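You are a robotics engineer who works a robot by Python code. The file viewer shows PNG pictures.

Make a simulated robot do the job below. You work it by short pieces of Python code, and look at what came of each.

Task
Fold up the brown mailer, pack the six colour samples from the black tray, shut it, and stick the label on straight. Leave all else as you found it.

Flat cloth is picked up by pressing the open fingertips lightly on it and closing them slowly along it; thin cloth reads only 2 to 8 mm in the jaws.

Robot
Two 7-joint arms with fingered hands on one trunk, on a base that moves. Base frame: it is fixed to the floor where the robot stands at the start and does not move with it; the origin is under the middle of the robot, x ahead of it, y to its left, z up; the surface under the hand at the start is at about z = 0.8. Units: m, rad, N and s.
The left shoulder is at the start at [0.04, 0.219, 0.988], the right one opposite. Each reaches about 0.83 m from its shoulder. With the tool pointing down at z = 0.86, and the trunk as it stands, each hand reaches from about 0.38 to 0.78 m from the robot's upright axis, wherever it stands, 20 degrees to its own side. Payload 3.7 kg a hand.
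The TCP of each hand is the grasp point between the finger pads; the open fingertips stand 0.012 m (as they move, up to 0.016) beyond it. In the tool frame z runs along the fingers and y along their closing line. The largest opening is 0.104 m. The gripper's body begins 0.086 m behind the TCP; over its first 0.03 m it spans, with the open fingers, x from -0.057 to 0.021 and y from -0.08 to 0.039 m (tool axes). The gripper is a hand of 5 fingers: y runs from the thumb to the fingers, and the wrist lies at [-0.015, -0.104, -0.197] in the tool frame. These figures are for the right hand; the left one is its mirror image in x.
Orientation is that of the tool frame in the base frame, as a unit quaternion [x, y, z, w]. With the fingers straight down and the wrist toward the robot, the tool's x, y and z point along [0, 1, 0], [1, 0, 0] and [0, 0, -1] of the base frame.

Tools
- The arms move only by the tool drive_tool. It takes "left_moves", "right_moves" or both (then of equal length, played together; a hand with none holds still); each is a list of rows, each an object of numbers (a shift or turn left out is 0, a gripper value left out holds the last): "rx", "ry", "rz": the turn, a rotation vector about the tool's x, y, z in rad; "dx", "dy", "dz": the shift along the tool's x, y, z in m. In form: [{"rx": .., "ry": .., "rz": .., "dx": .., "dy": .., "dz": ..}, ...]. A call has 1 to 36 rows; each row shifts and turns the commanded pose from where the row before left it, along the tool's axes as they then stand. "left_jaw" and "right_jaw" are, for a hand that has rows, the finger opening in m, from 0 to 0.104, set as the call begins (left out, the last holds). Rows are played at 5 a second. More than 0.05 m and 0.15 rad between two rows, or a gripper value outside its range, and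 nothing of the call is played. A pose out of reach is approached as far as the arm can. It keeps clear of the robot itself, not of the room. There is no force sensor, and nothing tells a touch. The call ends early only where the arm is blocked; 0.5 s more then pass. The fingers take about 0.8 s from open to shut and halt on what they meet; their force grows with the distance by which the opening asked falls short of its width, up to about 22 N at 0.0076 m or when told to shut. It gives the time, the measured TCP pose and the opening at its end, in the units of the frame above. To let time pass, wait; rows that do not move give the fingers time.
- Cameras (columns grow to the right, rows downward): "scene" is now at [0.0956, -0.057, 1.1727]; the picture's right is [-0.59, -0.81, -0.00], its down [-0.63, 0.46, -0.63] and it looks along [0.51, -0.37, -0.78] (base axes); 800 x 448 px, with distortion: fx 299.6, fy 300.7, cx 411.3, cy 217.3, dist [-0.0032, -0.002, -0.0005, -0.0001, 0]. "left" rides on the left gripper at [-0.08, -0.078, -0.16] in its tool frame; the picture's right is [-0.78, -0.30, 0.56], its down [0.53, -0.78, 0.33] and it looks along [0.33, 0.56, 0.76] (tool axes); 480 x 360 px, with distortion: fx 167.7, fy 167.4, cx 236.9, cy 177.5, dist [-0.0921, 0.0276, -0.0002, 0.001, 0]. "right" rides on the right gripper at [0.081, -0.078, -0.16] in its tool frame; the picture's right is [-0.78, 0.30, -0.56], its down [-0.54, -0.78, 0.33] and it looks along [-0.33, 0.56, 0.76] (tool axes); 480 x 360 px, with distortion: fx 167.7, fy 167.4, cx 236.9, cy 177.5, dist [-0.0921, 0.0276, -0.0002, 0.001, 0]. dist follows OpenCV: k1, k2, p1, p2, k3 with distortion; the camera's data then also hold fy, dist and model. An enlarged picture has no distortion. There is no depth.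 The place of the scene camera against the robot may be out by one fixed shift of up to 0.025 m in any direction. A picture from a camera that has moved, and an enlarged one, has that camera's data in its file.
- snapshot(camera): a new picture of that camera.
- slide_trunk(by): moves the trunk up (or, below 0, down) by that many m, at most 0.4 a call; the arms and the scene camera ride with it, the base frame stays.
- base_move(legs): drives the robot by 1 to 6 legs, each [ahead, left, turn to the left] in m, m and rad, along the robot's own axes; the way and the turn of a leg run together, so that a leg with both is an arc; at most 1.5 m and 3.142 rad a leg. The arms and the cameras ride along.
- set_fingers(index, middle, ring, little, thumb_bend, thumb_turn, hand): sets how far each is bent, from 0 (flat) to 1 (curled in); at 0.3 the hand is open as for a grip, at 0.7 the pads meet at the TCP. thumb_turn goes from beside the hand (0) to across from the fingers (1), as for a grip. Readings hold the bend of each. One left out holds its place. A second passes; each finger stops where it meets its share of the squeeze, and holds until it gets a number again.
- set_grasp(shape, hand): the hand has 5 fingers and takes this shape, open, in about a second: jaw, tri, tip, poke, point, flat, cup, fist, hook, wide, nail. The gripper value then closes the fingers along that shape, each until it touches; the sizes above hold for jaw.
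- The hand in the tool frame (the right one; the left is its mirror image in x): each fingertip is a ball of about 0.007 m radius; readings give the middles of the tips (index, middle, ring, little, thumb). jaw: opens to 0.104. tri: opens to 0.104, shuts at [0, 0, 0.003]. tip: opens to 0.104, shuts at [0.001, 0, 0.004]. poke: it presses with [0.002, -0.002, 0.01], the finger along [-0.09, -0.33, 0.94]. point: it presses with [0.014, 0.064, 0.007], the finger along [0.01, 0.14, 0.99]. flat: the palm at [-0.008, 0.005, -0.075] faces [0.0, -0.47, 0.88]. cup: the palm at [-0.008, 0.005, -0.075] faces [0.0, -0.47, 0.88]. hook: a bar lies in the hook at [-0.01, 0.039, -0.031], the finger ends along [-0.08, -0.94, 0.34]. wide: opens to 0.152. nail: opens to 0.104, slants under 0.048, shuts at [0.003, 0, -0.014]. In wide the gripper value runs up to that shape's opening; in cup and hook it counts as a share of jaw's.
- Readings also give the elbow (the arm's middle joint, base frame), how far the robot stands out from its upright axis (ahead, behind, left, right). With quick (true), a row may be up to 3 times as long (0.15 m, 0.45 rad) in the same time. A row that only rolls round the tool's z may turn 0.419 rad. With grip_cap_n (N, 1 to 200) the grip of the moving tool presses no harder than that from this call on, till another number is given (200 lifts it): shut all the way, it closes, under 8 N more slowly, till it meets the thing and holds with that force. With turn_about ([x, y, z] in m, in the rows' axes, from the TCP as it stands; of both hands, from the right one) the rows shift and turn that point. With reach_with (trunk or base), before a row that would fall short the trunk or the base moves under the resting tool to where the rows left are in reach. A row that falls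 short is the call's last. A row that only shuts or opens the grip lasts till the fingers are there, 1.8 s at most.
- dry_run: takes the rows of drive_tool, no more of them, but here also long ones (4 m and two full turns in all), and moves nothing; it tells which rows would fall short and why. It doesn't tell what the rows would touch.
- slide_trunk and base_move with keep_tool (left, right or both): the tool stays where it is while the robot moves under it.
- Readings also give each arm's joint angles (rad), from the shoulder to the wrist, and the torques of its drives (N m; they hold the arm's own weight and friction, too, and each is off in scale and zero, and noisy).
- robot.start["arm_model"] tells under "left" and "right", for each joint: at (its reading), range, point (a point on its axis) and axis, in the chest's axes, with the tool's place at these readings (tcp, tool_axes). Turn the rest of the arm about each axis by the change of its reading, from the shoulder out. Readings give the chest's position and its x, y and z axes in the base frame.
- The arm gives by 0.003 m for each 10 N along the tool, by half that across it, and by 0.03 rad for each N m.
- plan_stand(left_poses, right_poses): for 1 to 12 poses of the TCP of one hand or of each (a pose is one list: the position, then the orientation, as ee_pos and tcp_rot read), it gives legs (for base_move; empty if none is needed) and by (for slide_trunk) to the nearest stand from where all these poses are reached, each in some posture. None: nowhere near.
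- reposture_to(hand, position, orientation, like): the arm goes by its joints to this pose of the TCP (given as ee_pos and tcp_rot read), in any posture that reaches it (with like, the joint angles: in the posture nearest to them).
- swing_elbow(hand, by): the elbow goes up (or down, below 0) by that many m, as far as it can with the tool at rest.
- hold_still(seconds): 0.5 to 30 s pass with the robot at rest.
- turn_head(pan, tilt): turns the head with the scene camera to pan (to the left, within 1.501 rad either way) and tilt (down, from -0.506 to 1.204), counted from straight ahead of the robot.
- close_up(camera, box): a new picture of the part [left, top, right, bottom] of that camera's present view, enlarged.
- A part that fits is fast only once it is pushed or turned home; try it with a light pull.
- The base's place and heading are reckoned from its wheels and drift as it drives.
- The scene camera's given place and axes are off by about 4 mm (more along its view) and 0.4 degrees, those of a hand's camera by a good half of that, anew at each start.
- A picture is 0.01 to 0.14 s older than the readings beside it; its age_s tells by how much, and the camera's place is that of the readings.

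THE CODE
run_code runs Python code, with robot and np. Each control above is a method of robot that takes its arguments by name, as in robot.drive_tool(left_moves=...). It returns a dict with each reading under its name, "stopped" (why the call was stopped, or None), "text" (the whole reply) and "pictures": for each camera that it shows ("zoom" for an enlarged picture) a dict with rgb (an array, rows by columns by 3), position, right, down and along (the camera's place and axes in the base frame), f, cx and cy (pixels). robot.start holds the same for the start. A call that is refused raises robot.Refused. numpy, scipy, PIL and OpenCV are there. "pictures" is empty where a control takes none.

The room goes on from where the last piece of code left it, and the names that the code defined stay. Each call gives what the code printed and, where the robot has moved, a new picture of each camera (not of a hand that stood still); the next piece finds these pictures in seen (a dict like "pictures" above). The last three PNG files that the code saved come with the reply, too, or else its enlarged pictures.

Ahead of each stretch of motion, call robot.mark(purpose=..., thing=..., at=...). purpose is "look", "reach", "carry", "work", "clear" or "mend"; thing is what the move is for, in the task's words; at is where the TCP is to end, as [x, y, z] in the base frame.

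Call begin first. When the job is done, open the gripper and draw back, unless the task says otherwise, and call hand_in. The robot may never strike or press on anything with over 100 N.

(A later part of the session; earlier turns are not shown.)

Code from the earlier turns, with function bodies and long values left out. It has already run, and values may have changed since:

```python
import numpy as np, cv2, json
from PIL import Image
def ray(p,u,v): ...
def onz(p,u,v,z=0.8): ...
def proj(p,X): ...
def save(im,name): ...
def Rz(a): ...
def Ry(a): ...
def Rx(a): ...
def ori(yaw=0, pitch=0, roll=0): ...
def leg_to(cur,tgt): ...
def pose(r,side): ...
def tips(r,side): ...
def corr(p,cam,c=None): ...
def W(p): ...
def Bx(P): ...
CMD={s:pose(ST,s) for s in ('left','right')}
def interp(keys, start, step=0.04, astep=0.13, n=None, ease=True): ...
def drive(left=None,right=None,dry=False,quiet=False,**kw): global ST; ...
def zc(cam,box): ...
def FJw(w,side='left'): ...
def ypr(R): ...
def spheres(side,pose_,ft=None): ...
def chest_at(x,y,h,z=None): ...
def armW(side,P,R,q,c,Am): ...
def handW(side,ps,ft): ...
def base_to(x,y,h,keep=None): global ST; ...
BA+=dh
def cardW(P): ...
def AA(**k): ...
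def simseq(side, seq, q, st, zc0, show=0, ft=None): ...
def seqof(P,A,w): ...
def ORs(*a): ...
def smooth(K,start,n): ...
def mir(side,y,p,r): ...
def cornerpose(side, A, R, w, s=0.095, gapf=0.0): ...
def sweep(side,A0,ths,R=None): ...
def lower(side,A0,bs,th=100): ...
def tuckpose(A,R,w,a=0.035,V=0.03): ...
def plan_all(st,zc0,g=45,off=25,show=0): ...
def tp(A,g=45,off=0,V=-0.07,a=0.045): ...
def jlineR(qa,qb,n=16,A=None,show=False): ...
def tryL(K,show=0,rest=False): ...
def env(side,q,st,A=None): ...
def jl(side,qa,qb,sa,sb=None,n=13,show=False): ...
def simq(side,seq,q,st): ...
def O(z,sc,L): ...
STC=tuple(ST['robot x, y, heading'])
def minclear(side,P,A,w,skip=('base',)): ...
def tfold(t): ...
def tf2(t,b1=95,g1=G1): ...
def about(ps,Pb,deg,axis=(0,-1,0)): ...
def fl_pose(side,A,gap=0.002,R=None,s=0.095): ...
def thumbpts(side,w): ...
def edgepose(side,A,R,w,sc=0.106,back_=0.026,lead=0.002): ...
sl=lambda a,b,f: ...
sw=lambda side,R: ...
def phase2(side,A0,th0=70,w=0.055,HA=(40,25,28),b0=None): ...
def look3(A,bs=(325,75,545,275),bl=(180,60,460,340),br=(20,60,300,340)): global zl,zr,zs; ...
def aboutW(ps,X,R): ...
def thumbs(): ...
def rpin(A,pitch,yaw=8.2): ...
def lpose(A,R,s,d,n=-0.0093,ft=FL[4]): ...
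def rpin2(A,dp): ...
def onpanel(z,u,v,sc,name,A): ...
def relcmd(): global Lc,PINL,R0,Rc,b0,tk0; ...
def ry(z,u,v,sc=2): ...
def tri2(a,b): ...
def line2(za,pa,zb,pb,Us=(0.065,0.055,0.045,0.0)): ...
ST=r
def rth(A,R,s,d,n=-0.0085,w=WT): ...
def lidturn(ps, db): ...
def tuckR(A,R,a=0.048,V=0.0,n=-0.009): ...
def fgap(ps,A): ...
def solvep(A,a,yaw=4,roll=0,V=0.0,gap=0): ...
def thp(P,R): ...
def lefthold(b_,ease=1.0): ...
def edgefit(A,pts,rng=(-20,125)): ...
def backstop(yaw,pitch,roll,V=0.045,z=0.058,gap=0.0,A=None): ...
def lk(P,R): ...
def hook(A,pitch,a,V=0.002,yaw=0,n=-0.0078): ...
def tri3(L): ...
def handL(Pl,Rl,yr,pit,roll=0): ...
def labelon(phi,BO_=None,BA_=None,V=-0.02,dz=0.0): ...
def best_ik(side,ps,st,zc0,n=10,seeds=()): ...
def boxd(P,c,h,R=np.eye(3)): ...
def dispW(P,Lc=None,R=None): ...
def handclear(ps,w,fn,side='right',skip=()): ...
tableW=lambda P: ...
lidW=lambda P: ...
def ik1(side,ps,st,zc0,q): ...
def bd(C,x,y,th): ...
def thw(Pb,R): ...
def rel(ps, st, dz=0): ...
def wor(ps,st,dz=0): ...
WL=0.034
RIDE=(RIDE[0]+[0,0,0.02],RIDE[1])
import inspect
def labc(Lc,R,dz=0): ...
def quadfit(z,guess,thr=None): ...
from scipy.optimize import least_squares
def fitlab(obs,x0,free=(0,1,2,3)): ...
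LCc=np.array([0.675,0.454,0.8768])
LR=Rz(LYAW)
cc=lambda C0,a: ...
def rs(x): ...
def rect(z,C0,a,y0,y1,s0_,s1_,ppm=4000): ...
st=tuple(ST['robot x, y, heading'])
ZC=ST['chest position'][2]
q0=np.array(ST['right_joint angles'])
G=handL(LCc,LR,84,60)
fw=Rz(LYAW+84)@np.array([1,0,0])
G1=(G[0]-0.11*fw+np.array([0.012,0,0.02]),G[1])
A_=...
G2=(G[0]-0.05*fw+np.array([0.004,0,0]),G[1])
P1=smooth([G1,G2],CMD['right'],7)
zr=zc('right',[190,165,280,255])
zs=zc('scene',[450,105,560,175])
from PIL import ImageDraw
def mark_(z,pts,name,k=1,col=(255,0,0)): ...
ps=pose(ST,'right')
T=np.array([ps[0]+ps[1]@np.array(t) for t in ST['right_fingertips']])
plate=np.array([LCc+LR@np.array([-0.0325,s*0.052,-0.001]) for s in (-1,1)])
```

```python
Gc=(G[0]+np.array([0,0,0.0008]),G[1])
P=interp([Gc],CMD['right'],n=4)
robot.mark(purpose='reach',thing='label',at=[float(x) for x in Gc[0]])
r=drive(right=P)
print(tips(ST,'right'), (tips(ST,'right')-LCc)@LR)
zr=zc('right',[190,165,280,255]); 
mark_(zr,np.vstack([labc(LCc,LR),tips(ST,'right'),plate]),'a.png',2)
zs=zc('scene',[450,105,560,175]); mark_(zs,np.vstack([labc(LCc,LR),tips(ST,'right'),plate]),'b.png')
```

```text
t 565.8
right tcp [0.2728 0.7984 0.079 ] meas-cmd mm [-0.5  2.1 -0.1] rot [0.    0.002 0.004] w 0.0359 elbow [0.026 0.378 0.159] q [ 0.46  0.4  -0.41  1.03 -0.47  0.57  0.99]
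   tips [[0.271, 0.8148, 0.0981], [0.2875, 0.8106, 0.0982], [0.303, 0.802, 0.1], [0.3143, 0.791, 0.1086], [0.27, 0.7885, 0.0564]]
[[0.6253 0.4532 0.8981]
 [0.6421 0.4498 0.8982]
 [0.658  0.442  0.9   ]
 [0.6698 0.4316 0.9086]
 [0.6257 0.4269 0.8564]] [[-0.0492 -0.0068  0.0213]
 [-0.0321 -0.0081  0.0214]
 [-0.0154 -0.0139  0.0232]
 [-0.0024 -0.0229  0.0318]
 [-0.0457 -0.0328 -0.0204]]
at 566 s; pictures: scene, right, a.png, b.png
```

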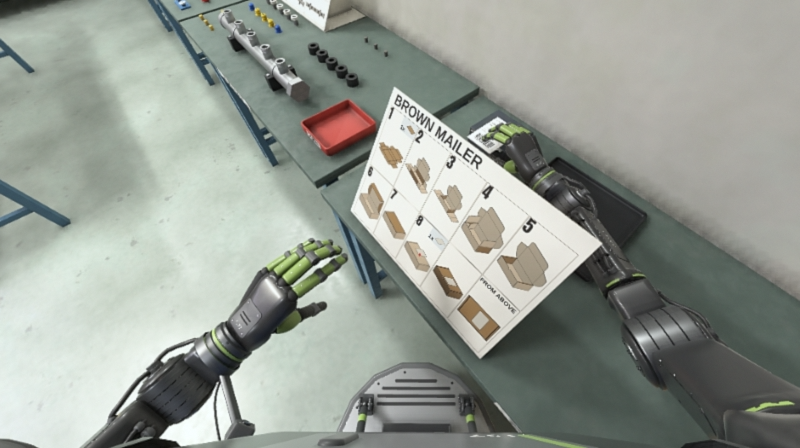

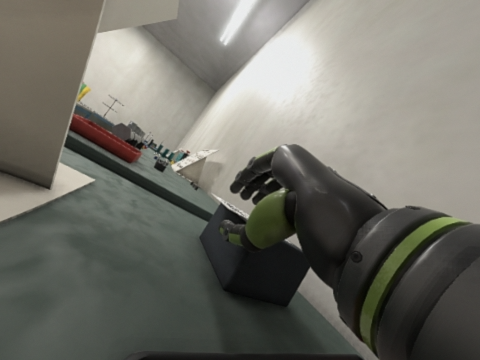

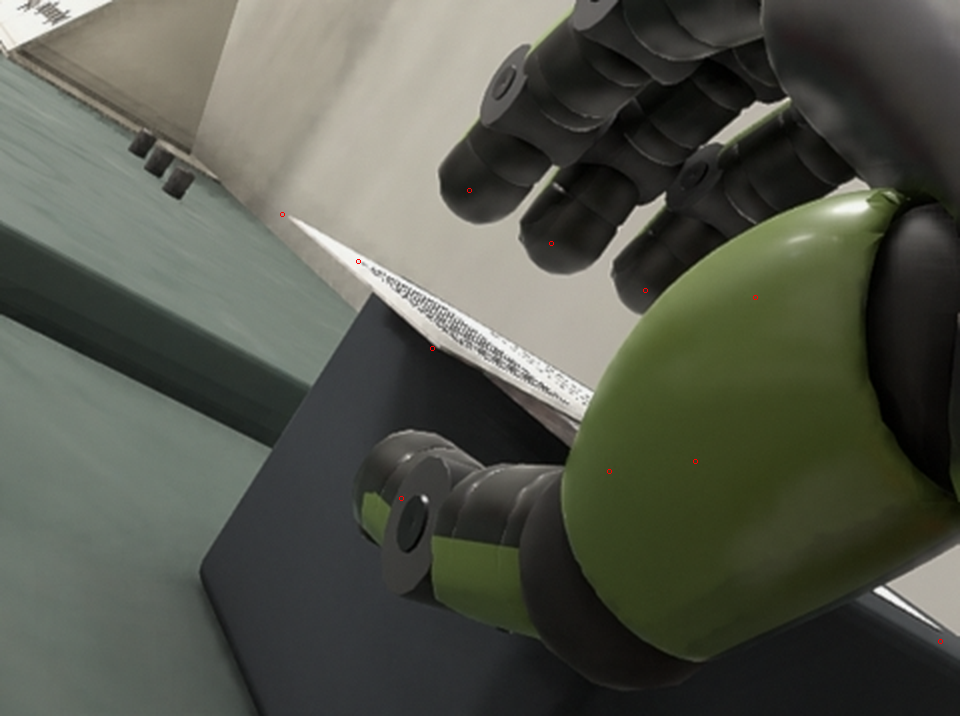

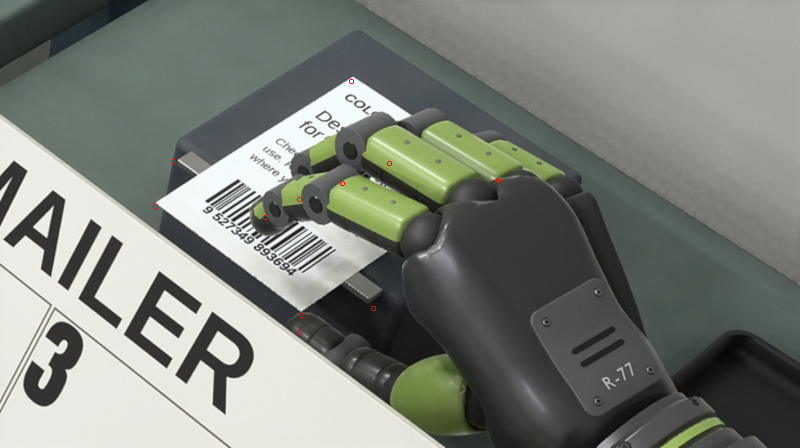

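```python
robot.mark(purpose='reach',thing='label',at=[float(x) for x in Gc[0]])
r=drive(right=[CMD['right']],right_jaw=0.0,grip_cap_n=8)
print(ST['right_gripper_width'],ST['right_fingertips'],(tips(ST,'right')-LCc)@LR)
zr=zc('right',[190,165,280,255]); 
mark_(zr,np.vstack([labc(LCc,LR),tips(ST,'right'),plate]),'a.png',2)
zs=zc('scene',[450,105,560,175]); mark_(zs,np.vstack([labc(LCc,LR),tips(ST,'right'),plate]),'b.png')
```

```text
t 567.9
right tcp [0.2739 0.7966 0.0809] meas-cmd mm [0.6 0.3 1.8] rot [ 0.002 -0.002  0.004] w 0.0 elbow [0.029 0.375 0.161] q [ 0.46  0.4  -0.41  1.04 -0.47  0.57  0.99]
   tips [[0.2688, 0.8034, 0.0813], [0.2857, 0.7993, 0.0828], [0.3012, 0.7903, 0.084], [0.3123, 0.7762, 0.0893], [0.2729, 0.7956, 0.0705]]
0.0 [[0.0067, 0.0029, 0.0043], [-0.0107, 0.0045, 0.004], [-0.028, 0.0032, -0.0005], [-0.0425, 0.0025, -0.0123], [0.0007, -0.0096, 0.0041]] [[-0.0494 -0.0183  0.0045]
 [-0.032  -0.0196  0.006 ]
 [-0.0152 -0.0258  0.0072]
 [-0.0019 -0.0378  0.0125]
 [-0.044  -0.0253 -0.0063]]
at 568 s; pictures: scene, right, a.png, b.png
```

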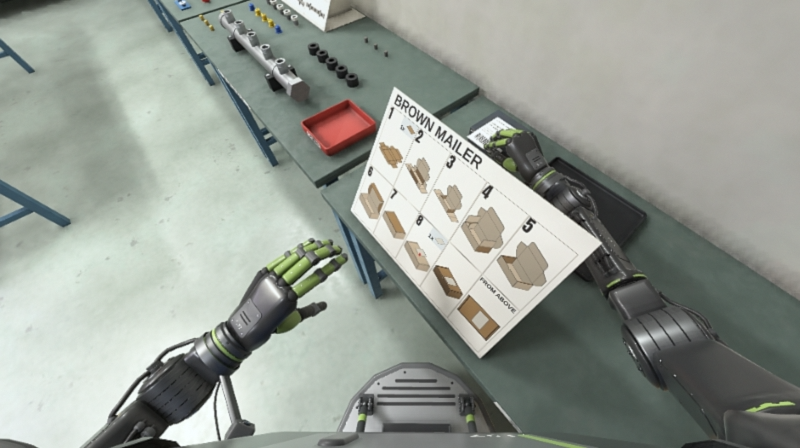

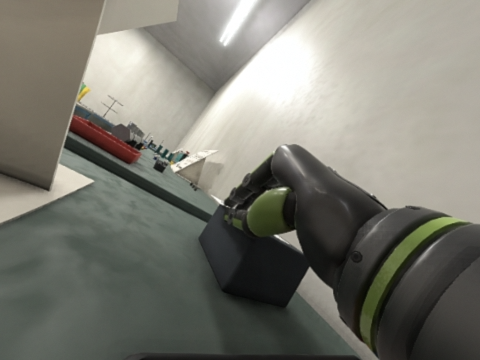

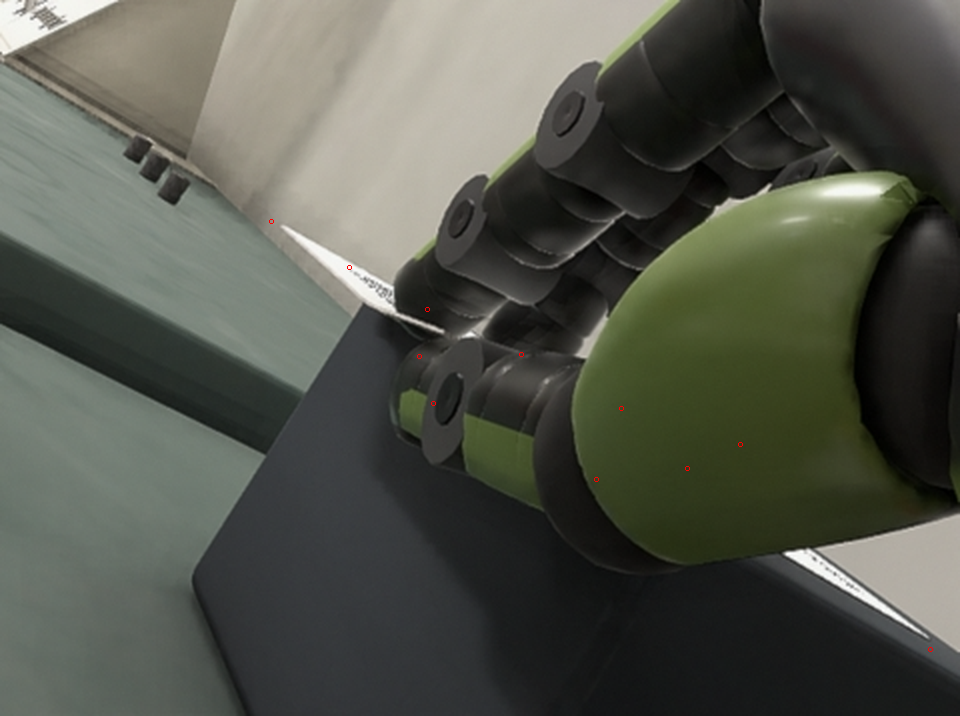

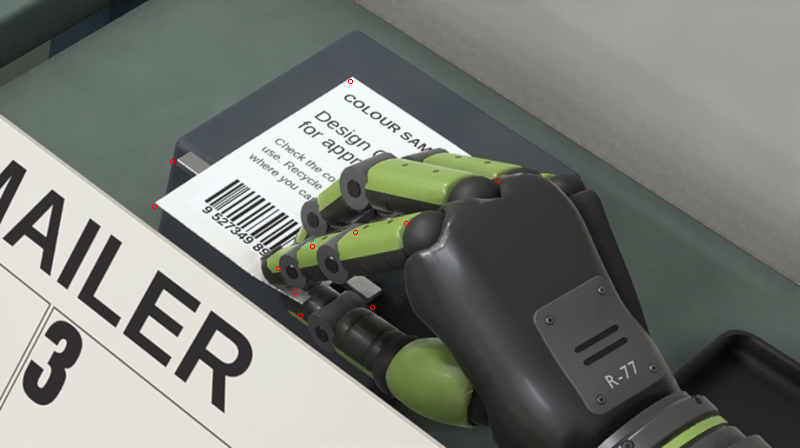

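```python
G3=(Gc[0]+LR@np.array([-0.005,0,0.028]),G[1])
P=interp([G3],CMD['right'],n=5)
robot.mark(purpose='carry',thing='label',at=[float(x) for x in G3[0]])
r=drive(right=P)
print(ST['right_gripper_width'],ST['right_fingertips'],(tips(ST,'right')-LCc)@LR, ST['right_joint torques'])
zr=zc('right',[180,150,320,290]); 
mark_(zr,np.vstack([labc(LCc,LR),tips(ST,'right'),plate]),'a.png',2)
zs=zc('scene',[450,95,560,165]); mark_(zs,np.vstack([labc(LCc,LR),tips(ST,'right'),plate]),'b.png')
```

```text
t 569.3
right tcp [0.2703 0.7987 0.1067] meas-cmd mm [ 2.   1.6 -0.4] rot [-0.005  0.001  0.001] w 0.0 elbow [0.032 0.361 0.167] q [ 0.45  0.46 -0.45  1.17 -0.47  0.47  1.06]
   tips [[0.2645, 0.8051, 0.1066], [0.282, 0.7995, 0.1072], [0.2967, 0.7921, 0.1075], [0.3087, 0.7782, 0.1151], [0.2701, 0.7974, 0.0971]]
0.0 [[0.0073, 0.0022, 0.004], [-0.011, 0.0024, 0.0031], [-0.0272, 0.0011, 0.0003], [-0.0425, 0.0025, -0.0123], [-0.0002, -0.009, 0.0037]] [[-0.0539 -0.0174  0.0298]
 [-0.0358 -0.02    0.0304]
 [-0.02   -0.0247  0.0307]
 [-0.0058 -0.0364  0.0383]
 [-0.047  -0.0241  0.0203]] [18.16, 4.2, 4.71, 4.07, 0.44, 0.42, 0.07]
at 569 s; pictures: scene, right, a.png, b.png
```

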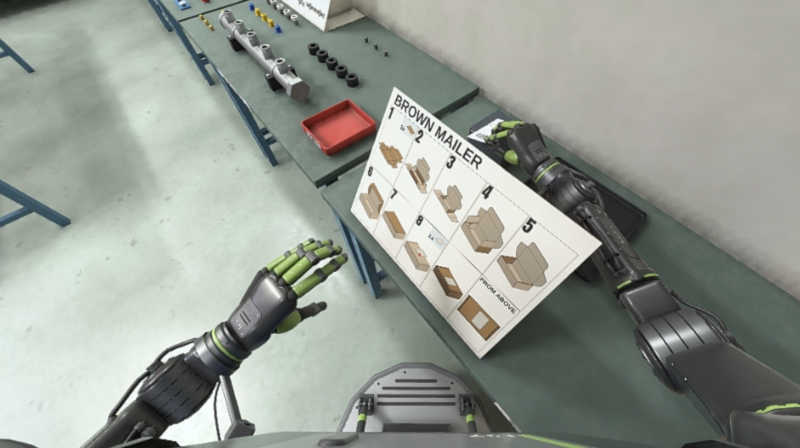

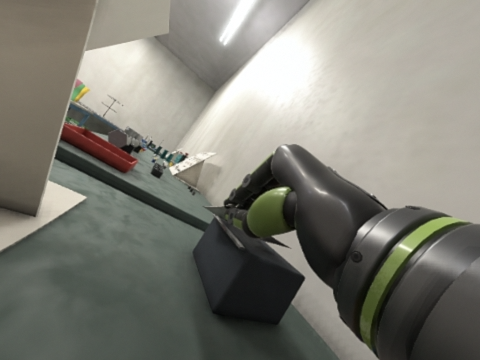

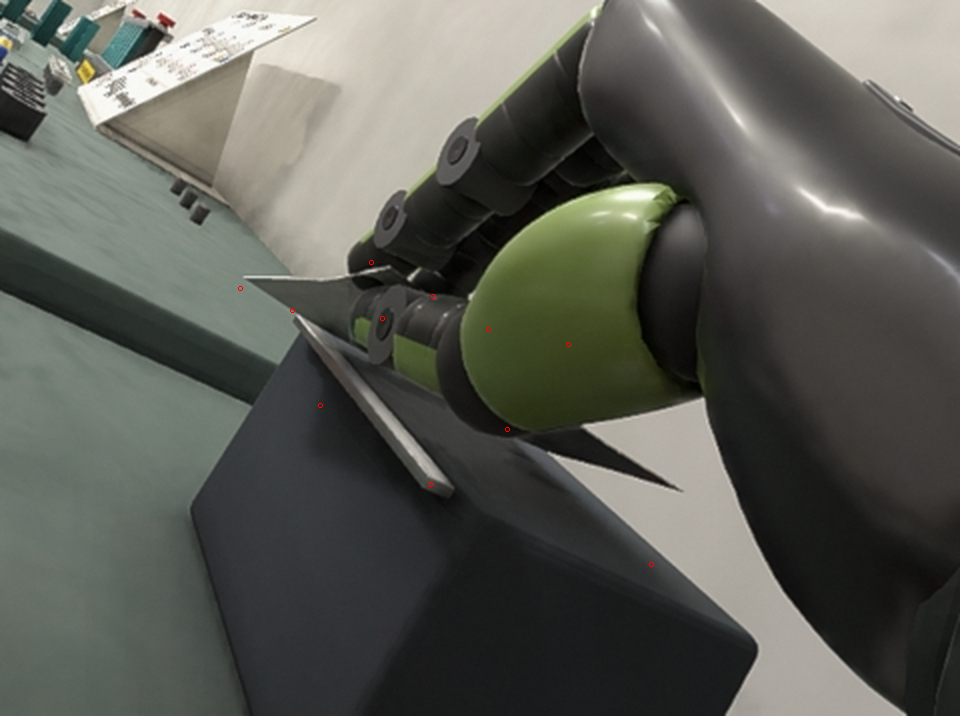

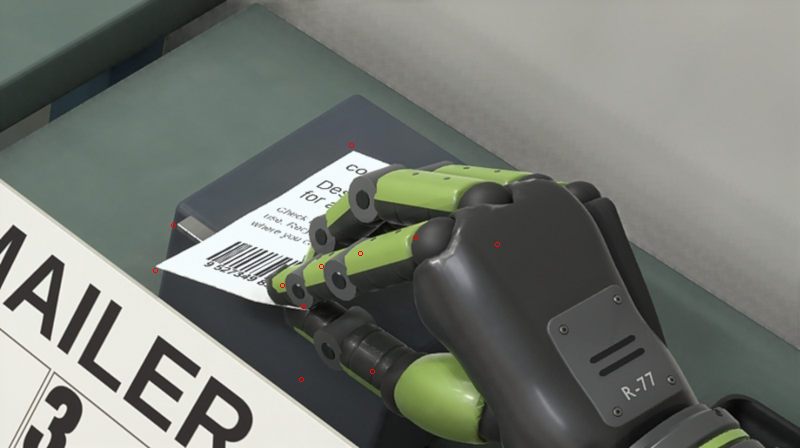

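```python
Rride=wor(RIDE,st) if not isinstance(RIDE,dict) else wor(RIDE['right'],st); print(Rride)
K=[(G3[0]+np.array([0,-0.004,0.04]),G[1]),(G3[0]+np.array([-0.002,-0.07,0.08]),G[1]),(np.array([0.615,0.225,0.995]),Rride[1])]
P=smooth(K,CMD['right'],10)
q0=np.array(ST['right_joint angles'])
for p in P: print(p[0],handclear(p,0,cardW))
print(simseq('right',seqof(P,A_,0),q0,st,ZC,0)[1])
```

```text
(array([0.6244, 0.2287, 0.995 ]), array([[-0.9424,  0.1966,  0.2706],
       [ 0.3345,  0.5539,  0.7624],
       [ 0.    ,  0.809 , -0.5878]]))
[0.6237 0.4357 0.9223] {'cam': 25}
[0.6236 0.4303 0.9495] {'cam': 29}
[0.6231 0.4115 0.969 ] {}
[0.6222 0.3836 0.9819] {}
[0.6212 0.353  0.9899] {}
[0.6199 0.3234 0.9945] {}
[0.6186 0.2946 0.9965] {}
[0.6172 0.2665 0.9967] {}
[0.6157 0.2388 0.9957] {}
[0.615 0.225 0.995] {}
err 0.0000 marg 0.63 card 0.025 cab 0.572 lid 0.114 table 0.085 sw 0.39 dq 0.14
at 569 s; pictures: none, as the robot has not moved
```

```python
robot.mark(purpose='carry',thing='label',at=[0.615,0.225,0.995])
r=drive(right=P)
print(ST['right_gripper_width'],ST['right_fingertips'])
zr=zc('right',[180,150,320,290]); save(zr['rgb'],'a.png')
zs=zc('scene',[530,100,690,200]); save(zs['rgb'],'b.png')
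l0=robot.snapshot(camera='left')['pictures']['left']; save(l0['rgb'],'c.png')
```

```text
t 572.4
right tcp [0.251  0.5891 0.1947] meas-cmd mm [ 1.7  1.7 -0.3] rot [-0.004 -0.001 -0.   ] w 0.0 elbow [-0.001  0.149  0.252] q [-0.25  1.03  0.03  1.88 -0.29  0.24  1.28]
   tips [[0.246, 0.5961, 0.1941], [0.2627, 0.5885, 0.1948], [0.2765, 0.5796, 0.1955], [0.2871, 0.5651, 0.2041], [0.2504, 0.5869, 0.1853]]
0.0 [[0.0073, 0.0022, 0.004], [-0.011, 0.0024, 0.0031], [-0.0272, 0.0011, 0.0003], [-0.0425, 0.0025, -0.0123], [-0.0002, -0.009, 0.0037]]
at 572 s; pictures: scene, right, a.png, b.png, c.png
```

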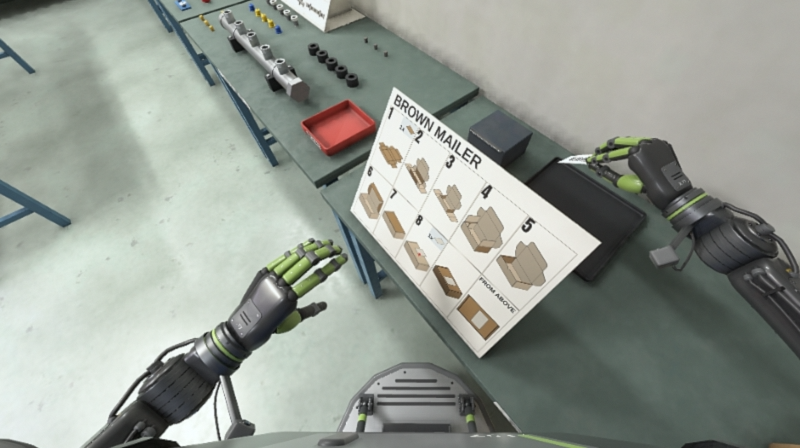

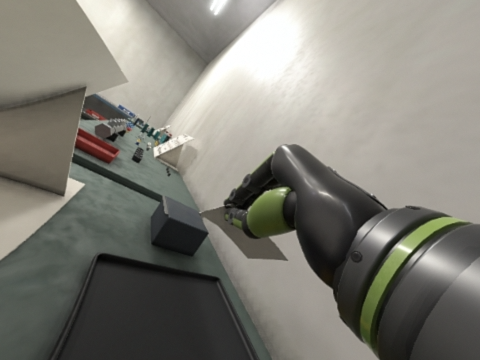

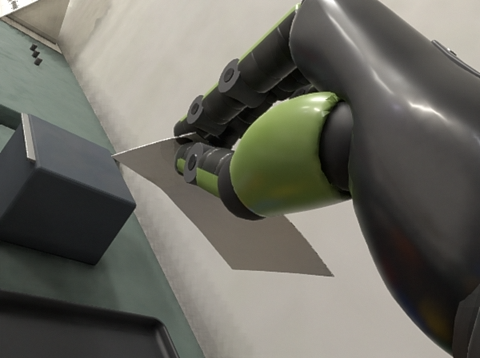

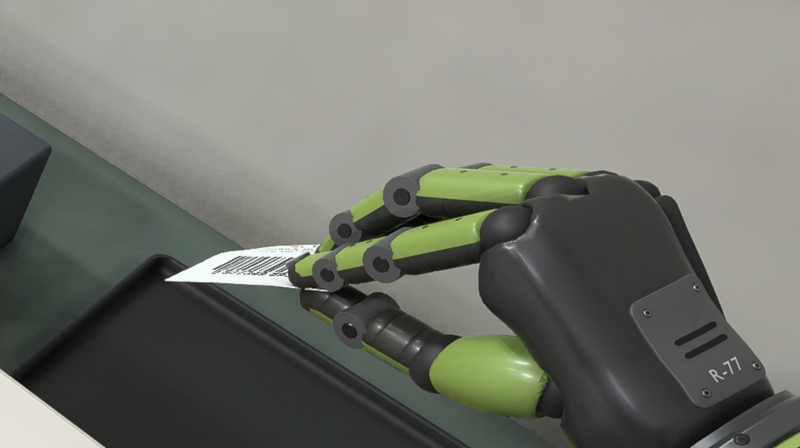

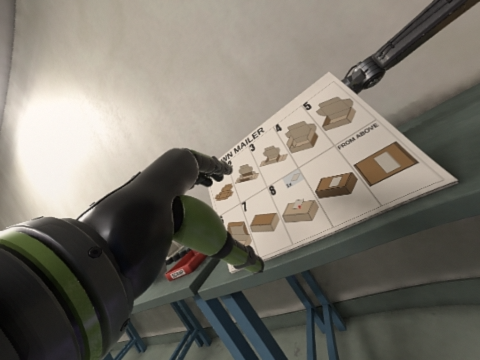

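```python
zr=zc('right',[195,190,295,265]); im=Image.fromarray(zr['rgb']).resize((zr['rgb'].shape[1]*2,zr['rgb'].shape[0]*2),Image.LANCZOS); im.save('a.png')
zs=zc('scene',[550,135,620,180]); save(zs['rgb'],'b.png'); print(zr['rgb'].shape)
```

```text
(358, 480, 3)
at 572 s; pictures: a.png, b.png
```

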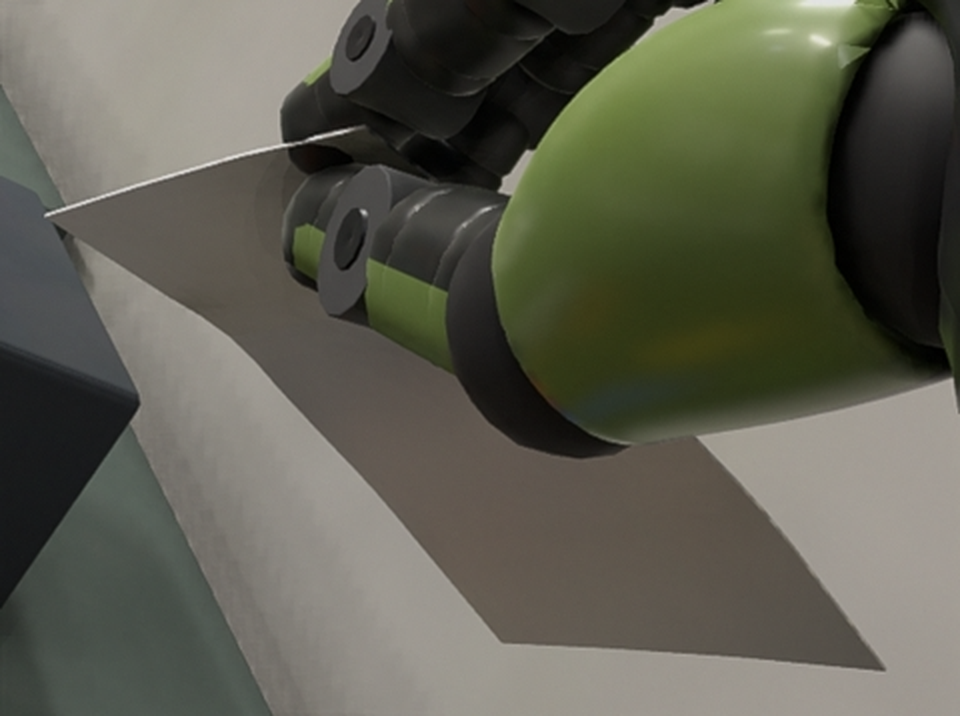

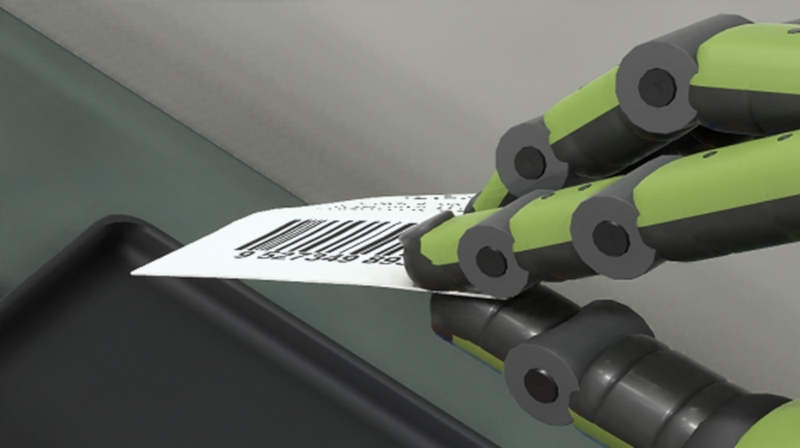

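```python
h2=lambda u,v:((u+0.5)/2-0.5,(v+0.5)/2-0.5)
ps=pose(ST,'right'); toT=lambda X,ps=ps:(np.array(X)-ps[0])@ps[1]
NL,e1=tri2(ray(zr,*h2(46,216)),ray(zs,131,274)); NR,e2=tri2(ray(zr,*h2(362,128)),ray(zs,505,298)); KL,e3=tri2(ray(zr,*h2(225,333)),ray(zs,262,211))
print('NL',toT(NL),e1,'NR',toT(NR),e2,'KL',toT(KL),e3, np.linalg.norm(NL-NR),np.linalg.norm(NL-KL))
oL,dL=ray(zr,*h2(502,642)); oR,dR=ray(zr,*h2(886,670))
def rs(x):
    FL=oL+x[0]*dL; FR=oR+x[1]*dR
    return [np.linalg.norm(FL-FR)-0.076,np.linalg.norm(FL-KL)+np.linalg.norm(NL-KL)-0.1135,np.linalg.norm(FR-NR)-0.111]
for x0 in ([0.28,0.24],[0.2,0.2],[0.25,0.3]):
    s=least_squares(rs,x0); FL=oL+s.x[0]*dL; FR=oR+s.x[1]*dR; print(s.x,np.round(s.fun,4),'FL',toT(FL),'FR',toT(FR),proj(zs,[FL,FR]), FL-ps[0],FR-ps[0])
print(NL-ps[0],NR-ps[0])
```

```text
NL [ 0.0181 -0.0049  0.0621] 0.0010354265974131087 NR [ 0.009  -0.0028 -0.0126] 0.0015214768720076808 KL [-0.0187 -0.0058  0.0655] 0.0033155944994090218 0.0752425007399413 0.03693523517633555
[0.2957 0.2462] [ 0.0003 -0.0004  0.0002] FL [-0.0908 -0.0282  0.0754] FR [-0.0991 -0.0258 -0.0004] [[476.8639 198.2193]
 [860.2455 212.7645]] [ 0.1005  0.0112 -0.067 ] [ 0.0882 -0.0479 -0.0204]
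[0.1972 0.2513] [-0.0038  0.0038  0.004 ] FL [-0.0338 -0.0451 -0.003 ] FR [-0.1028 -0.0247  0.0029] [[628.0266 426.2049]
 [856.72   199.0887]] [ 0.0222 -0.0387 -0.0345] [ 0.0928 -0.046  -0.0214]
[0.1972 0.2513] [-0.0038  0.0038  0.004 ] FL [-0.0338 -0.0451 -0.003 ] FR [-0.1028 -0.0247  0.0029] [[628.0266 426.2049]
 [856.72   199.0887]] [ 0.0222 -0.0387 -0.0345] [ 0.0928 -0.046  -0.0214]
[-0.0012  0.0505 -0.0406] [-0.0125 -0.0081  0.0051]
at 572 s; pictures: none, as the robot has not moved
```

```python
LT={'NL':toT(NL),'NR':toT(NR),'KL':toT(KL),'FL':np.array([-0.0908,-0.0282,0.0754]),'FR':np.array([-0.0991,-0.0258,-0.0004])}
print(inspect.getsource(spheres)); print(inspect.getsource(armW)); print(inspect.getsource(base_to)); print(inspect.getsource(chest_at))
print(ST['left_bend'],ST['right_bend'],ST['left_fingertips'],ST['left_joint angles'],ST['left_shape'])
cands=[k for k,v in globals().items() if isinstance(v,dict) and 'left_bend' in v]
for k in cands:
    v=globals()[k]; print(k,v['left_shape'],v['left_bend'],v['left_fingertips'],'|',v['right_shape'],v['right_bend'],v['right_fingertips'])
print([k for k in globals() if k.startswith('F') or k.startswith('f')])
```

```text
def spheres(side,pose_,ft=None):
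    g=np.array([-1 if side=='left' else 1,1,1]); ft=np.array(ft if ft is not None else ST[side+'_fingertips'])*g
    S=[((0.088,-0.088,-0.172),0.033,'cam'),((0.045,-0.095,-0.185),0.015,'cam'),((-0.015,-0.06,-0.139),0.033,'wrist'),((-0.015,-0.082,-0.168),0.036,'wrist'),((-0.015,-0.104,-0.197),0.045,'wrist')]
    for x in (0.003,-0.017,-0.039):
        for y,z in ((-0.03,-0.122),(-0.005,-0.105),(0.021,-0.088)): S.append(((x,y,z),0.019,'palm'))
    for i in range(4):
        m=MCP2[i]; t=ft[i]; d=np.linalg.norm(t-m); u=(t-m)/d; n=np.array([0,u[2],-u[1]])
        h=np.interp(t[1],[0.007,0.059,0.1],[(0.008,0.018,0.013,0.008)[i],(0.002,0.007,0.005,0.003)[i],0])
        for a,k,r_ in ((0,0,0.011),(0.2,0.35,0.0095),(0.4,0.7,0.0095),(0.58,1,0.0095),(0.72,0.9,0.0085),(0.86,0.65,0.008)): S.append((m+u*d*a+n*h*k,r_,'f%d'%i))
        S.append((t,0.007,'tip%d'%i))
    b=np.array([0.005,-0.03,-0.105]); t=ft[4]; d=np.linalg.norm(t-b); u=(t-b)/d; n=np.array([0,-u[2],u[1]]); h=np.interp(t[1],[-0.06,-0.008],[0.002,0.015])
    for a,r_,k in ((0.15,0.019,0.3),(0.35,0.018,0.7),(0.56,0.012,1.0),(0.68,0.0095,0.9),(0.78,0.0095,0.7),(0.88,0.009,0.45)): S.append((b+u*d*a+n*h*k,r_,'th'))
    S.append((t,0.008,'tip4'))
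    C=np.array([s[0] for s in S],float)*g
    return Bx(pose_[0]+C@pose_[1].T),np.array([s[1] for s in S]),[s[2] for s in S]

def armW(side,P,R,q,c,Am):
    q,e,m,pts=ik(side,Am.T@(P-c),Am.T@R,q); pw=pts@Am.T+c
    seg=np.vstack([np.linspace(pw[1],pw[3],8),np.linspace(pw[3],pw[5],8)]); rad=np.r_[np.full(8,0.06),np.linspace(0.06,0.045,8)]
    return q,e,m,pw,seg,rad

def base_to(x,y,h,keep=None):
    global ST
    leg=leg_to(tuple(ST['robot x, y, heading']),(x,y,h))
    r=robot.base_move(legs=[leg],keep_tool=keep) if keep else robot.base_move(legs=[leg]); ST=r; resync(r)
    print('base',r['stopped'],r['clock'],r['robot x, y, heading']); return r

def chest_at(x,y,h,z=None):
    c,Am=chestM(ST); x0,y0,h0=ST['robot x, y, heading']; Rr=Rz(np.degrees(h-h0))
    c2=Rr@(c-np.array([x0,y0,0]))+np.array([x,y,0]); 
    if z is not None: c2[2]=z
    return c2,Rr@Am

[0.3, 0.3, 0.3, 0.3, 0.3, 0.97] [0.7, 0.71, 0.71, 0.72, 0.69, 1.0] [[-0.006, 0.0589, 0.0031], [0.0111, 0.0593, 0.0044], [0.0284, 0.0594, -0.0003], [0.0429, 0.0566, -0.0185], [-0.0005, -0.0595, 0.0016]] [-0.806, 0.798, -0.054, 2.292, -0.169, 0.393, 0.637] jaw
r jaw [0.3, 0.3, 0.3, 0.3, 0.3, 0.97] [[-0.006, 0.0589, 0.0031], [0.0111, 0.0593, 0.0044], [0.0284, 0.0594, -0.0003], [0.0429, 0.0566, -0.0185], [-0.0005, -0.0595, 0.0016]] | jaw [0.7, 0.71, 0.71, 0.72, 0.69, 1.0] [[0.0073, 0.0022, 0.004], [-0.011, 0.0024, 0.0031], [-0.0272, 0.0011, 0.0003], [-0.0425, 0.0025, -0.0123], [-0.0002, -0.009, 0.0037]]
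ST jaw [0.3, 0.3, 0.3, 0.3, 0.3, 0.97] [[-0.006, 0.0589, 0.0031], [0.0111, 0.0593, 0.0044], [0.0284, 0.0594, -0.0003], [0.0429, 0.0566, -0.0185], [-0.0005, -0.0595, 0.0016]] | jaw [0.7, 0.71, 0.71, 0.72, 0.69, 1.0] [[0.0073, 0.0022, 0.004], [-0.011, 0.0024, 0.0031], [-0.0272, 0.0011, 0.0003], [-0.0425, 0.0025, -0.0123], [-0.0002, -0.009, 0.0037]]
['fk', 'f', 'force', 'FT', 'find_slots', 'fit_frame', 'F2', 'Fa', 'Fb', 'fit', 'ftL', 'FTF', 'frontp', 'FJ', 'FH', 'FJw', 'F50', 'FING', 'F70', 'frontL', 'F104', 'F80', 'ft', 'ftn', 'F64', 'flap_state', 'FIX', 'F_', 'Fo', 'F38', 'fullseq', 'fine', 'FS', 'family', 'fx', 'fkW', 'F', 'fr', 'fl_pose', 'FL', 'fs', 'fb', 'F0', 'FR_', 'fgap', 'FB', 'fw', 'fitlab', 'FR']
at 572 s; pictures: none, as the robot has not moved
```

```python
VL=-0.0196+0.038; ZL=0.0772
def layp(tau,dz=0,dU=0,dV=0,dyaw=0,tilt=0,LT_=None):
    L=LT if LT_ is None else LT_
    ex=L['FL']-L['NL']; ex/=np.linalg.norm(ex); ey=(L['NL']-L['NR'])+(L['FL']-L['FR']); ey-=ex*(ey@ex); ey/=np.linalg.norm(ey); E=np.c_[ex,ey,np.cross(ex,ey)]
    Rl=Rz(BA+dyaw)@Ry(tilt)@Rx(-tau); R=Rl@E.T; mid=W((dU,VL+dV,ZL+dz)); return (mid-R@((L['FL']+L['NL'])/2),R)
ftR=np.array(ST['right_fingertips'])
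def hc(ps,ft,fn,side='right',lim=0.04):
    C,r_,nm=handW(side,ps,ft); d=fn(C)-r_; o={}
    for a,n in zip(d,nm):
        if n not in o or a<o[n]: o[n]=a
    return {k:round(v*1000) for k,v in o.items() if v<lim}
for tau in (20,25,30,35,40):
    p=layp(tau); print(tau,Bx(p[0]),ypr(p[1]),{k:Bx(p[0]+p[1]@v).round(3).tolist() for k,v in LT.items()}); print('   ',hc(p,ftR,lidW),hc(p,ftR,lambda C:C[:,2]-0.8),'open',hc(p,FJw(0.02,'right'),lidW))
    for s_ in [STC,(0,-0.19,-0.1),(0,-0.19,-0.25),(0.0,-0.15,-0.25)]:
        print('      ',s_,ik1('right',p,s_,ZC,np.array(ST['right_joint angles'])))
```

```text
20 [-0.0469 -0.0399  0.1039] [ 87.1  72.6 -13.6] {'NL': [-0.056, 0.018, 0.077], 'NR': [-0.057, -0.052, 0.103], 'KL': [-0.02, 0.019, 0.084], 'FL': [0.056, 0.018, 0.077], 'FR': [0.055, -0.053, 0.103]}
    {'wrist': 33, 'palm': 31, 'f0': 27, 'tip0': 18, 'f1': 37, 'tip1': 22, 'f2': 38, 'tip2': 26, 'tip3': 34, 'th': -5, 'tip4': 8} {'cam': 19, 'wrist': 23} open {'wrist': 33, 'palm': 31, 'f0': 39, 'tip0': 32, 'tip1': 36, 'th': -8, 'tip4': 0}
       (-0.0325, -0.2091, -0.081) (np.float64(0.20133774224831802), np.float64(0.6736236691922302), np.float64(0.16477895259122835), array([ 0.4414,  0.5822, -0.5315,  0.9519, -0.5379,  1.8058,  1.0262]))
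       (0, -0.19, -0.1) (np.float64(0.18831372600434904), np.float64(0.6433393030037249), np.float64(0.19583476864359084), array([ 0.3565,  0.6351, -0.4906,  1.0434, -0.5282,  1.8188,  1.0338]))
       (0, -0.19, -0.25) (np.float64(0.12134524184783091), np.float64(0.6614571928016855), np.float64(0.1632925046820352), array([ 0.5561,  0.4786, -0.642 ,  0.8605, -0.5844,  1.8858,  1.0424]))
       (0.0, -0.15, -0.25) (np.float64(-0.0019133741112716488), np.float64(0.630543016099439), np.float64(0.17554208414558958), array([ 0.6395,  0.4935, -0.6855,  0.6843, -0.5558,  2.0071,  1.0026]))
25 [-0.0469 -0.0374  0.1089] [ 88.3  67.5 -13.8] {'NL': [-0.056, 0.018, 0.077], 'NR': [-0.057, -0.05, 0.109], 'KL': [-0.02, 0.02, 0.084], 'FL': [0.056, 0.018, 0.077], 'FR': [0.055, -0.051, 0.109]}
    {'wrist': 37, 'f0': 32, 'tip0': 22, 'tip1': 27, 'tip2': 31, 'th': 4, 'tip4': 13} {'cam': 40} open {'wrist': 37, 'tip0': 36, 'tip1': 40, 'th': 2, 'tip4': 5}
       (-0.0325, -0.2091, -0.081) (np.float64(0.29228711526695883), np.float64(0.6736234324949031), np.float64(0.16477939567683766), array([ 0.432 ,  0.6396, -0.55  ,  1.0678, -0.5637,  1.7148,  1.0588]))
       (0, -0.19, -0.1) (np.float64(0.27590331742458574), np.float64(0.643339080704183), np.float64(0.19583517786144877), array([ 0.3476,  0.6926, -0.5065,  1.1521, -0.5538,  1.7312,  1.0608]))
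       (0, -0.19, -0.25) (np.float64(0.21123916785092245), np.float64(0.6614570683551), np.float64(0.16329281242846827), array([ 0.5491,  0.5346, -0.6602,  0.985 , -0.611 ,  1.7959,  1.078 ]))
       (0.0, -0.15, -0.25) (np.float64(0.08330410119402809), np.float64(0.6305423842625855), np.float64(0.17554345690992315), array([ 0.6045,  0.5422, -0.6409,  0.8368, -0.6181,  1.9238,  1.0594]))
30 [-0.0469 -0.0344  0.1137] [ 89.5  62.4 -13.9] {'NL': [-0.056, 0.018, 0.077], 'NR': [-0.057, -0.047, 0.115], 'KL': [-0.02, 0.021, 0.084], 'FL': [0.056, 0.018, 0.077], 'FR': [0.055, -0.048, 0.115]}
    {'f0': 37, 'tip0': 27, 'tip1': 31, 'tip2': 35, 'th': 13, 'tip4': 18} {} open {'tip0': 40, 'th': 9, 'tip4': 11}
       (-0.0325, -0.2091, -0.081) (np.float64(0.3770735939506529), np.float64(0.6736234393005176), np.float64(0.16477938296708647), array([ 0.4323,  0.6929, -0.5708,  1.172 , -0.5943,  1.6301,  1.0955]))
       (0, -0.19, -0.1) (np.float64(0.3584009016242067), np.float64(0.6433390583628205), np.float64(0.19583521888063293), array([ 0.3467,  0.7465, -0.5235,  1.2514, -0.5844,  1.6487,  1.0928]))
       (0, -0.19, -0.25) (np.float64(0.2952414764196494), np.float64(0.6614571020106765), np.float64(0.1632927293632856), array([ 0.551 ,  0.5864, -0.6814,  1.0969, -0.6423,  1.7119,  1.1164]))
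       (0.0, -0.15, -0.25) (np.float64(0.17141216059503384), np.float64(0.6305422209415823), np.float64(0.17554380579197226), array([ 0.5956,  0.597 , -0.657 ,  0.9637, -0.6445,  1.8357,  1.0962]))
35 [-0.0469 -0.031   0.1181] [ 90.7  57.2 -13.8] {'NL': [-0.056, 0.018, 0.077], 'NR': [-0.057, -0.043, 0.12], 'KL': [-0.02, 0.021, 0.083], 'FL': [0.056, 0.018, 0.077], 'FR': [0.055, -0.044, 0.121]}
    {'tip0': 31, 'tip1': 36, 'tip2': 40, 'th': 20, 'tip4': 22} {} open {'th': 15, 'tip4': 16}
       (-0.0325, -0.2091, -0.081) (np.float64(0.45772820578142737), np.float64(0.6736236889458709), np.float64(0.16477891551585688), array([ 0.4421,  0.7437, -0.5971,  1.2677, -0.6283,  1.5494,  1.1368]))
       (0, -0.19, -0.1) (np.float64(0.438044256956569), np.float64(0.6433392441099783), np.float64(0.1958348772475439), array([ 0.3541,  0.7984, -0.5452,  1.3447, -0.618 ,  1.5691,  1.13  ]))
       (0, -0.19, -0.25) (np.float64(0.3725571911011565), np.float64(0.6614572915557051), np.float64(0.16329225929106334), array([ 0.5617,  0.6329, -0.7051,  1.1974, -0.6782,  1.6346,  1.1588]))
       (0.0, -0.15, -0.25) (np.float64(0.2525320792723964), np.float64(0.6305422357466726), np.float64(0.17554377426329734), array([ 0.5964,  0.6468, -0.6765,  1.0766, -0.6759,  1.7546,  1.135 ]))
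40 [-0.0469 -0.0273  0.1223] [ 92.   52.1 -13.7] {'NL': [-0.056, 0.018, 0.077], 'NR': [-0.057, -0.039, 0.126], 'KL': [-0.02, 0.022, 0.083], 'FL': [0.056, 0.018, 0.077], 'FR': [0.055, -0.04, 0.126]}
    {'tip0': 34, 'tip1': 39, 'th': 26, 'tip4': 27} {} open {'th': 21, 'tip4': 21}
       (-0.0325, -0.2091, -0.081) (np.float64(0.5341164595064205), np.float64(0.6736241845274369), np.float64(0.16477798039438435), array([ 0.4618,  0.7912, -0.6292,  1.3563, -0.6666,  1.473 ,  1.1839]))
       (0, -0.19, -0.1) (np.float64(0.5146374751927179), np.float64(0.6433396677771057), np.float64(0.19583409290600878), array([ 0.3713,  0.848 , -0.5733,  1.4321, -0.6551,  1.4925,  1.173 ]))
       (0, -0.19, -0.25) (np.float64(0.44518303312720553), np.float64(0.6614576200125466), np.float64(0.16329143543220184), array([ 0.5805,  0.6753, -0.7333,  1.2901, -0.7182,  1.5619,  1.206 ]))
       (0.0, -0.15, -0.25) (np.float64(0.3279289778358041), np.float64(0.6305423969974242), np.float64(0.17554342960593658), array([ 0.6052,  0.6919, -0.6986,  1.1795, -0.7127,  1.6792,  1.178 ]))
at 572 s; pictures: none, as the robot has not moved
```

```python
ftP=np.array([[-0.006,0.0589,0.0031],[0.0111,0.0593,0.0044],[0.0284,0.0594,-0.0003],[0.0429,0.0566,-0.0185],[-0.045,0.04,-0.045]])
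def pinp(U,V,z,yaw,pit,roll=0,ft=None):
    ft=ftP if ft is None else ft; R=Rz(BA)@ori(yaw,pit,roll); c=ft[:3].mean(0); return (W((U,V,z+0.007))-R@c,R)
qL=np.array(ST['left_joint angles'])
for s_ in [STC,(0,-0.19,-0.1),(0,-0.19,-0.25),(-0.03,-0.25,-0.1)]:
  print(s_)
  for yaw in (-90,-75,-60):
    for pit in (20,30,40):
        o=[ik1('left',pinp(U,V,0.077,yaw,pit),s_,ZC,qL) for U,V in [(0,0.01),(0.04,-0.05),(-0.04,-0.05),(0.04,0.01),(-0.04,0.01)]]
        print('  ',yaw,pit,[round(float(a[0]),2) for a in o],o[1][3].round(2))
```

```text
(-0.0325, -0.2091, -0.081)
   -90 20 [0.35, 0.24, 0.52, 0.3, 0.45] [ 1.58  0.12 -2.33  1.36  0.73  0.27  0.88]
   -90 30 [0.64, 0.59, 0.66, 0.66, 0.65] [ 1.29  0.27 -1.97  1.31  0.18  0.29  1.09]
   -90 40 [0.93, 0.71, 0.8, 0.87, 0.88] [ 1.    0.3  -1.62  1.2  -0.16  0.44  1.14]
   -75 20 [0.66, 0.73, 0.68, 0.77, 0.54] [ 1.16  0.33 -1.7   1.58  0.8  -0.36  0.43]
   -75 30 [0.71, 0.76, 0.71, 0.84, 0.59] [ 1.05  0.36 -1.68  1.55  0.39 -0.16  0.73]
   -75 40 [0.81, 0.76, 0.8, 0.93, 0.69] [ 0.83  0.36 -1.49  1.46  0.01  0.03  0.89]
   -60 20 [0.55, 0.65, 0.6, 0.66, 0.45] [ 0.74  0.25 -1.26  1.71  0.36 -0.78  0.51]
   -60 30 [0.59, 0.69, 0.63, 0.7, 0.49] [ 0.64  0.29 -1.25  1.68  0.14 -0.55  0.6 ]
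   -60 40 [0.68, 0.67, 0.66, 0.78, 0.58] [ 0.49  0.27 -1.16  1.6  -0.11 -0.29  0.68]
(0, -0.19, -0.1)
   -90 20 [0.46, 0.33, 0.71, 0.34, 0.62] [ 1.54  0.15 -2.23  1.48  0.87  0.12  0.68]
   -90 30 [0.66, 0.61, 0.73, 0.64, 0.68] [ 1.26  0.29 -1.95  1.43  0.27  0.16  0.98]
   -90 40 [0.91, 0.73, 0.79, 0.9, 0.78] [ 0.98  0.32 -1.64  1.33 -0.11  0.31  1.08]
   -75 20 [0.58, 0.72, 0.62, 0.7, 0.47] [ 1.01  0.32 -1.55  1.67  0.66 -0.52  0.44]
   -75 30 [0.63, 0.76, 0.66, 0.75, 0.53] [ 0.93  0.36 -1.57  1.64  0.34 -0.29  0.66]
   -75 40 [0.72, 0.76, 0.75, 0.84, 0.62] [ 0.75  0.35 -1.44  1.55 -0.   -0.08  0.82]
   -60 20 [0.49, 0.6, 0.54, 0.59, 0.4] [ 0.63  0.2  -1.21  1.77  0.25 -0.88  0.5 ]
   -60 30 [0.53, 0.64, 0.6, 0.63, 0.45] [ 0.53  0.24 -1.2   1.74  0.05 -0.63  0.58]
   -60 40 [0.62, 0.63, 0.6, 0.71, 0.55] [ 0.39  0.23 -1.12  1.66 -0.18 -0.36  0.65]
(0, -0.19, -0.25)
   -90 20 [0.61, 0.48, 0.64, 0.43, 0.51] [ 1.45  0.41 -2.08  1.63  0.81 -0.03  0.61]
   -90 30 [0.69, 0.71, 0.69, 0.73, 0.57] [ 1.19  0.5  -1.85  1.58  0.23  0.07  0.94]
   -90 40 [0.79, 0.91, 0.79, 0.92, 0.68] [ 0.89  0.51 -1.53  1.48 -0.13  0.23  1.06]
   -75 20 [0.47, 0.72, 0.52, 0.58, 0.37] [ 0.89  0.48 -1.42  1.8   0.54 -0.59  0.5 ]
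   -75 30 [0.52, 0.75, 0.56, 0.63, 0.43] [ 0.8   0.52 -1.41  1.76  0.26 -0.36  0.67]
   -75 40 [0.62, 0.84, 0.65, 0.73, 0.53] [ 0.61  0.49 -1.28  1.67 -0.05 -0.14  0.8 ]
   -60 20 [0.39, 0.63, 0.48, 0.48, 0.32] [ 0.54  0.32 -1.1   1.88  0.17 -0.93  0.55]
   -60 30 [0.44, 0.66, 0.52, 0.52, 0.37] [ 0.41  0.34 -1.07  1.85 -0.03 -0.68  0.6 ]
   -60 40 [0.54, 0.71, 0.61, 0.62, 0.47] [ 0.26  0.3  -0.96  1.77 -0.24 -0.39  0.64]
(-0.03, -0.25, -0.1)
   -90 20 [0.34, 0.29, 0.49, 0.33, 0.4] [ 1.57  0.29 -2.28  1.48  0.55  0.24  0.94]
   -90 30 [0.7, 0.65, 0.66, 0.74, 0.67] [ 1.26  0.43 -1.92  1.42  0.03  0.3   1.16]
   -90 40 [0.96, 0.85, 0.89, 1.0, 0.81] [ 0.95  0.45 -1.56  1.31 -0.26  0.46  1.19]
   -75 20 [0.58, 0.82, 0.57, 0.7, 0.46] [ 1.18  0.47 -1.74  1.69  0.77 -0.32  0.47]
   -75 30 [0.64, 0.86, 0.61, 0.77, 0.52] [ 1.05  0.51 -1.69  1.65  0.32 -0.13  0.77]
   -75 40 [0.74, 0.9, 0.71, 0.87, 0.62] [ 0.8   0.5  -1.46  1.56 -0.05  0.06  0.93]
   -60 20 [0.45, 0.69, 0.48, 0.57, 0.35] [ 0.72  0.4  -1.25  1.83  0.38 -0.76  0.52]
   -60 30 [0.5, 0.72, 0.52, 0.61, 0.4] [ 0.62  0.43 -1.24  1.79  0.15 -0.52  0.63]
   -60 40 [0.6, 0.8, 0.61, 0.7, 0.51] [ 0.46  0.41 -1.13  1.71 -0.11 -0.27  0.71]
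at 572 s; pictures: none, as the robot has not moved
```

```python
STL=(-0.035,-0.2,-0.08)
st=tuple(ST['robot x, y, heading']); leg=leg_to(st,STL); print(leg, ST['stands out'])
s0=robot.snapshot(camera='scene')['pictures']['scene']; s0=corr(s0,'scene') if 'dist' not in s0 else s0
print([onz(s0,u,v).round(3) for u,v in [(480,90),(560,150),(700,240),(790,320)]])
def arcp(st,leg,f):
    a,l,t=leg; th=t*f; M=np.array([[np.sin(th),-(1-np.cos(th))],[1-np.cos(th),np.sin(th)]])/t; d=M@np.array([a,l]); c,s=np.cos(st[2]),np.sin(st[2])
    return (st[0]+c*d[0]-s*d[1],st[1]+s*d[0]+c*d[1],st[2]+th)
pr=rel(pose(ST,'right'),st); pl=rel(pose(ST,'left'),st)
for f in np.linspace(0,1,9):
    s_=arcp(st,leg,f); a=wor(pr,s_); b=wor(pl,s_); Lp=np.array([a[0]+a[1]@v for v in LT.values()])
    print(np.round(s_,3),'tab',round(0.046+0.146*s_[1]-s_[0],3),'wall',round((0.8+0.146*Lp[:,1]-Lp[:,0]).min(),3),'cardL',hc(b,ST['left_fingertips'],cardW,'left',0.08),'cardR',hc(a,ftR,cardW,'right',0.08),'cab',np.round(ik1('right',a,s_,ZC,np.array(ST['right_joint angles']))[2],2), a[0].round(2))
print(ik1('right',layp(32),STL,ZC,np.array(ST['right_joint angles'])),ik1('left',pinp(0.04,-0.05,0.077,-90,35),STL,ZC,qL))
```

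```text
[-0.17842015690104784, -0.28909942532684224, -0.834] [0.521, 0.304, 0.523, 0.564]
[array([0.9  , 0.624, 0.8  ]), array([0.831, 0.304, 0.8  ]), array([ 0.791, -0.064,  0.8  ]), array([ 0.722, -0.249,  0.8  ])]
[0.036 0.122 0.754] tab 0.028 wall 0.118 cardL {} cardR {'cam': 70} cab 0.57 [0.62 0.23 0.99]
[0.042 0.08  0.65 ] tab 0.016 wall 0.086 cardL {} cardR {} cab 0.52 [0.63 0.12 0.99]
[0.044 0.038 0.546] tab 0.008 wall 0.067 cardL {} cardR {} cab 0.47 [0.63 0.02 0.99]
[ 0.041 -0.004  0.441] tab 0.004 wall 0.059 cardL {'tip1': 77, 'tip2': 78} cardR {} cab 0.42 [ 0.63 -0.08  0.99]
[ 0.034 -0.046  0.337] tab 0.005 wall 0.064 cardL {'f0': 71, 'tip0': 62, 'f1': 66, 'tip1': 55, 'f2': 66, 'tip2': 55, 'f3': 77, 'tip3': 69, 'th': 74, 'tip4': 62} cardR {} cab 0.36 [ 0.61 -0.19  0.99]
[ 0.023 -0.087  0.233] tab 0.01 wall 0.081 cardL {'f1': 72, 'tip1': 68, 'f2': 59, 'tip2': 54, 'f3': 60, 'tip3': 53, 'th': 67, 'tip4': 59} cardR {} cab 0.31 [ 0.58 -0.29  0.99]
[ 0.008 -0.127  0.129] tab 0.02 wall 0.109 cardL {} cardR {} cab 0.26 [ 0.54 -0.38  0.99]
[-0.012 -0.165  0.024] tab 0.034 wall 0.149 cardL {} cardR {} cab 0.2 [ 0.49 -0.47  0.99]
[-0.035 -0.2   -0.08 ] tab 0.052 wall 0.2 cardL {} cardR {} cab 0.15 [ 0.43 -0.56  0.99]
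(np.float64(0.38022481329422386), np.float64(0.6676332863109817), np.float64(0.16399087710283966), array([ 0.4472,  0.7152, -0.5753,  1.1774, -0.6063,  1.6269,  1.1079])) (np.float64(0.6725614648656335), np.float64(0.07737774237867795), np.float64(0.48156840372146387), array([ 1.145 ,  0.2711, -1.8041,  1.2298, -0.0025,  0.3613,  1.1346]))
at 572 s; pictures: none, as the robot has not moved
```

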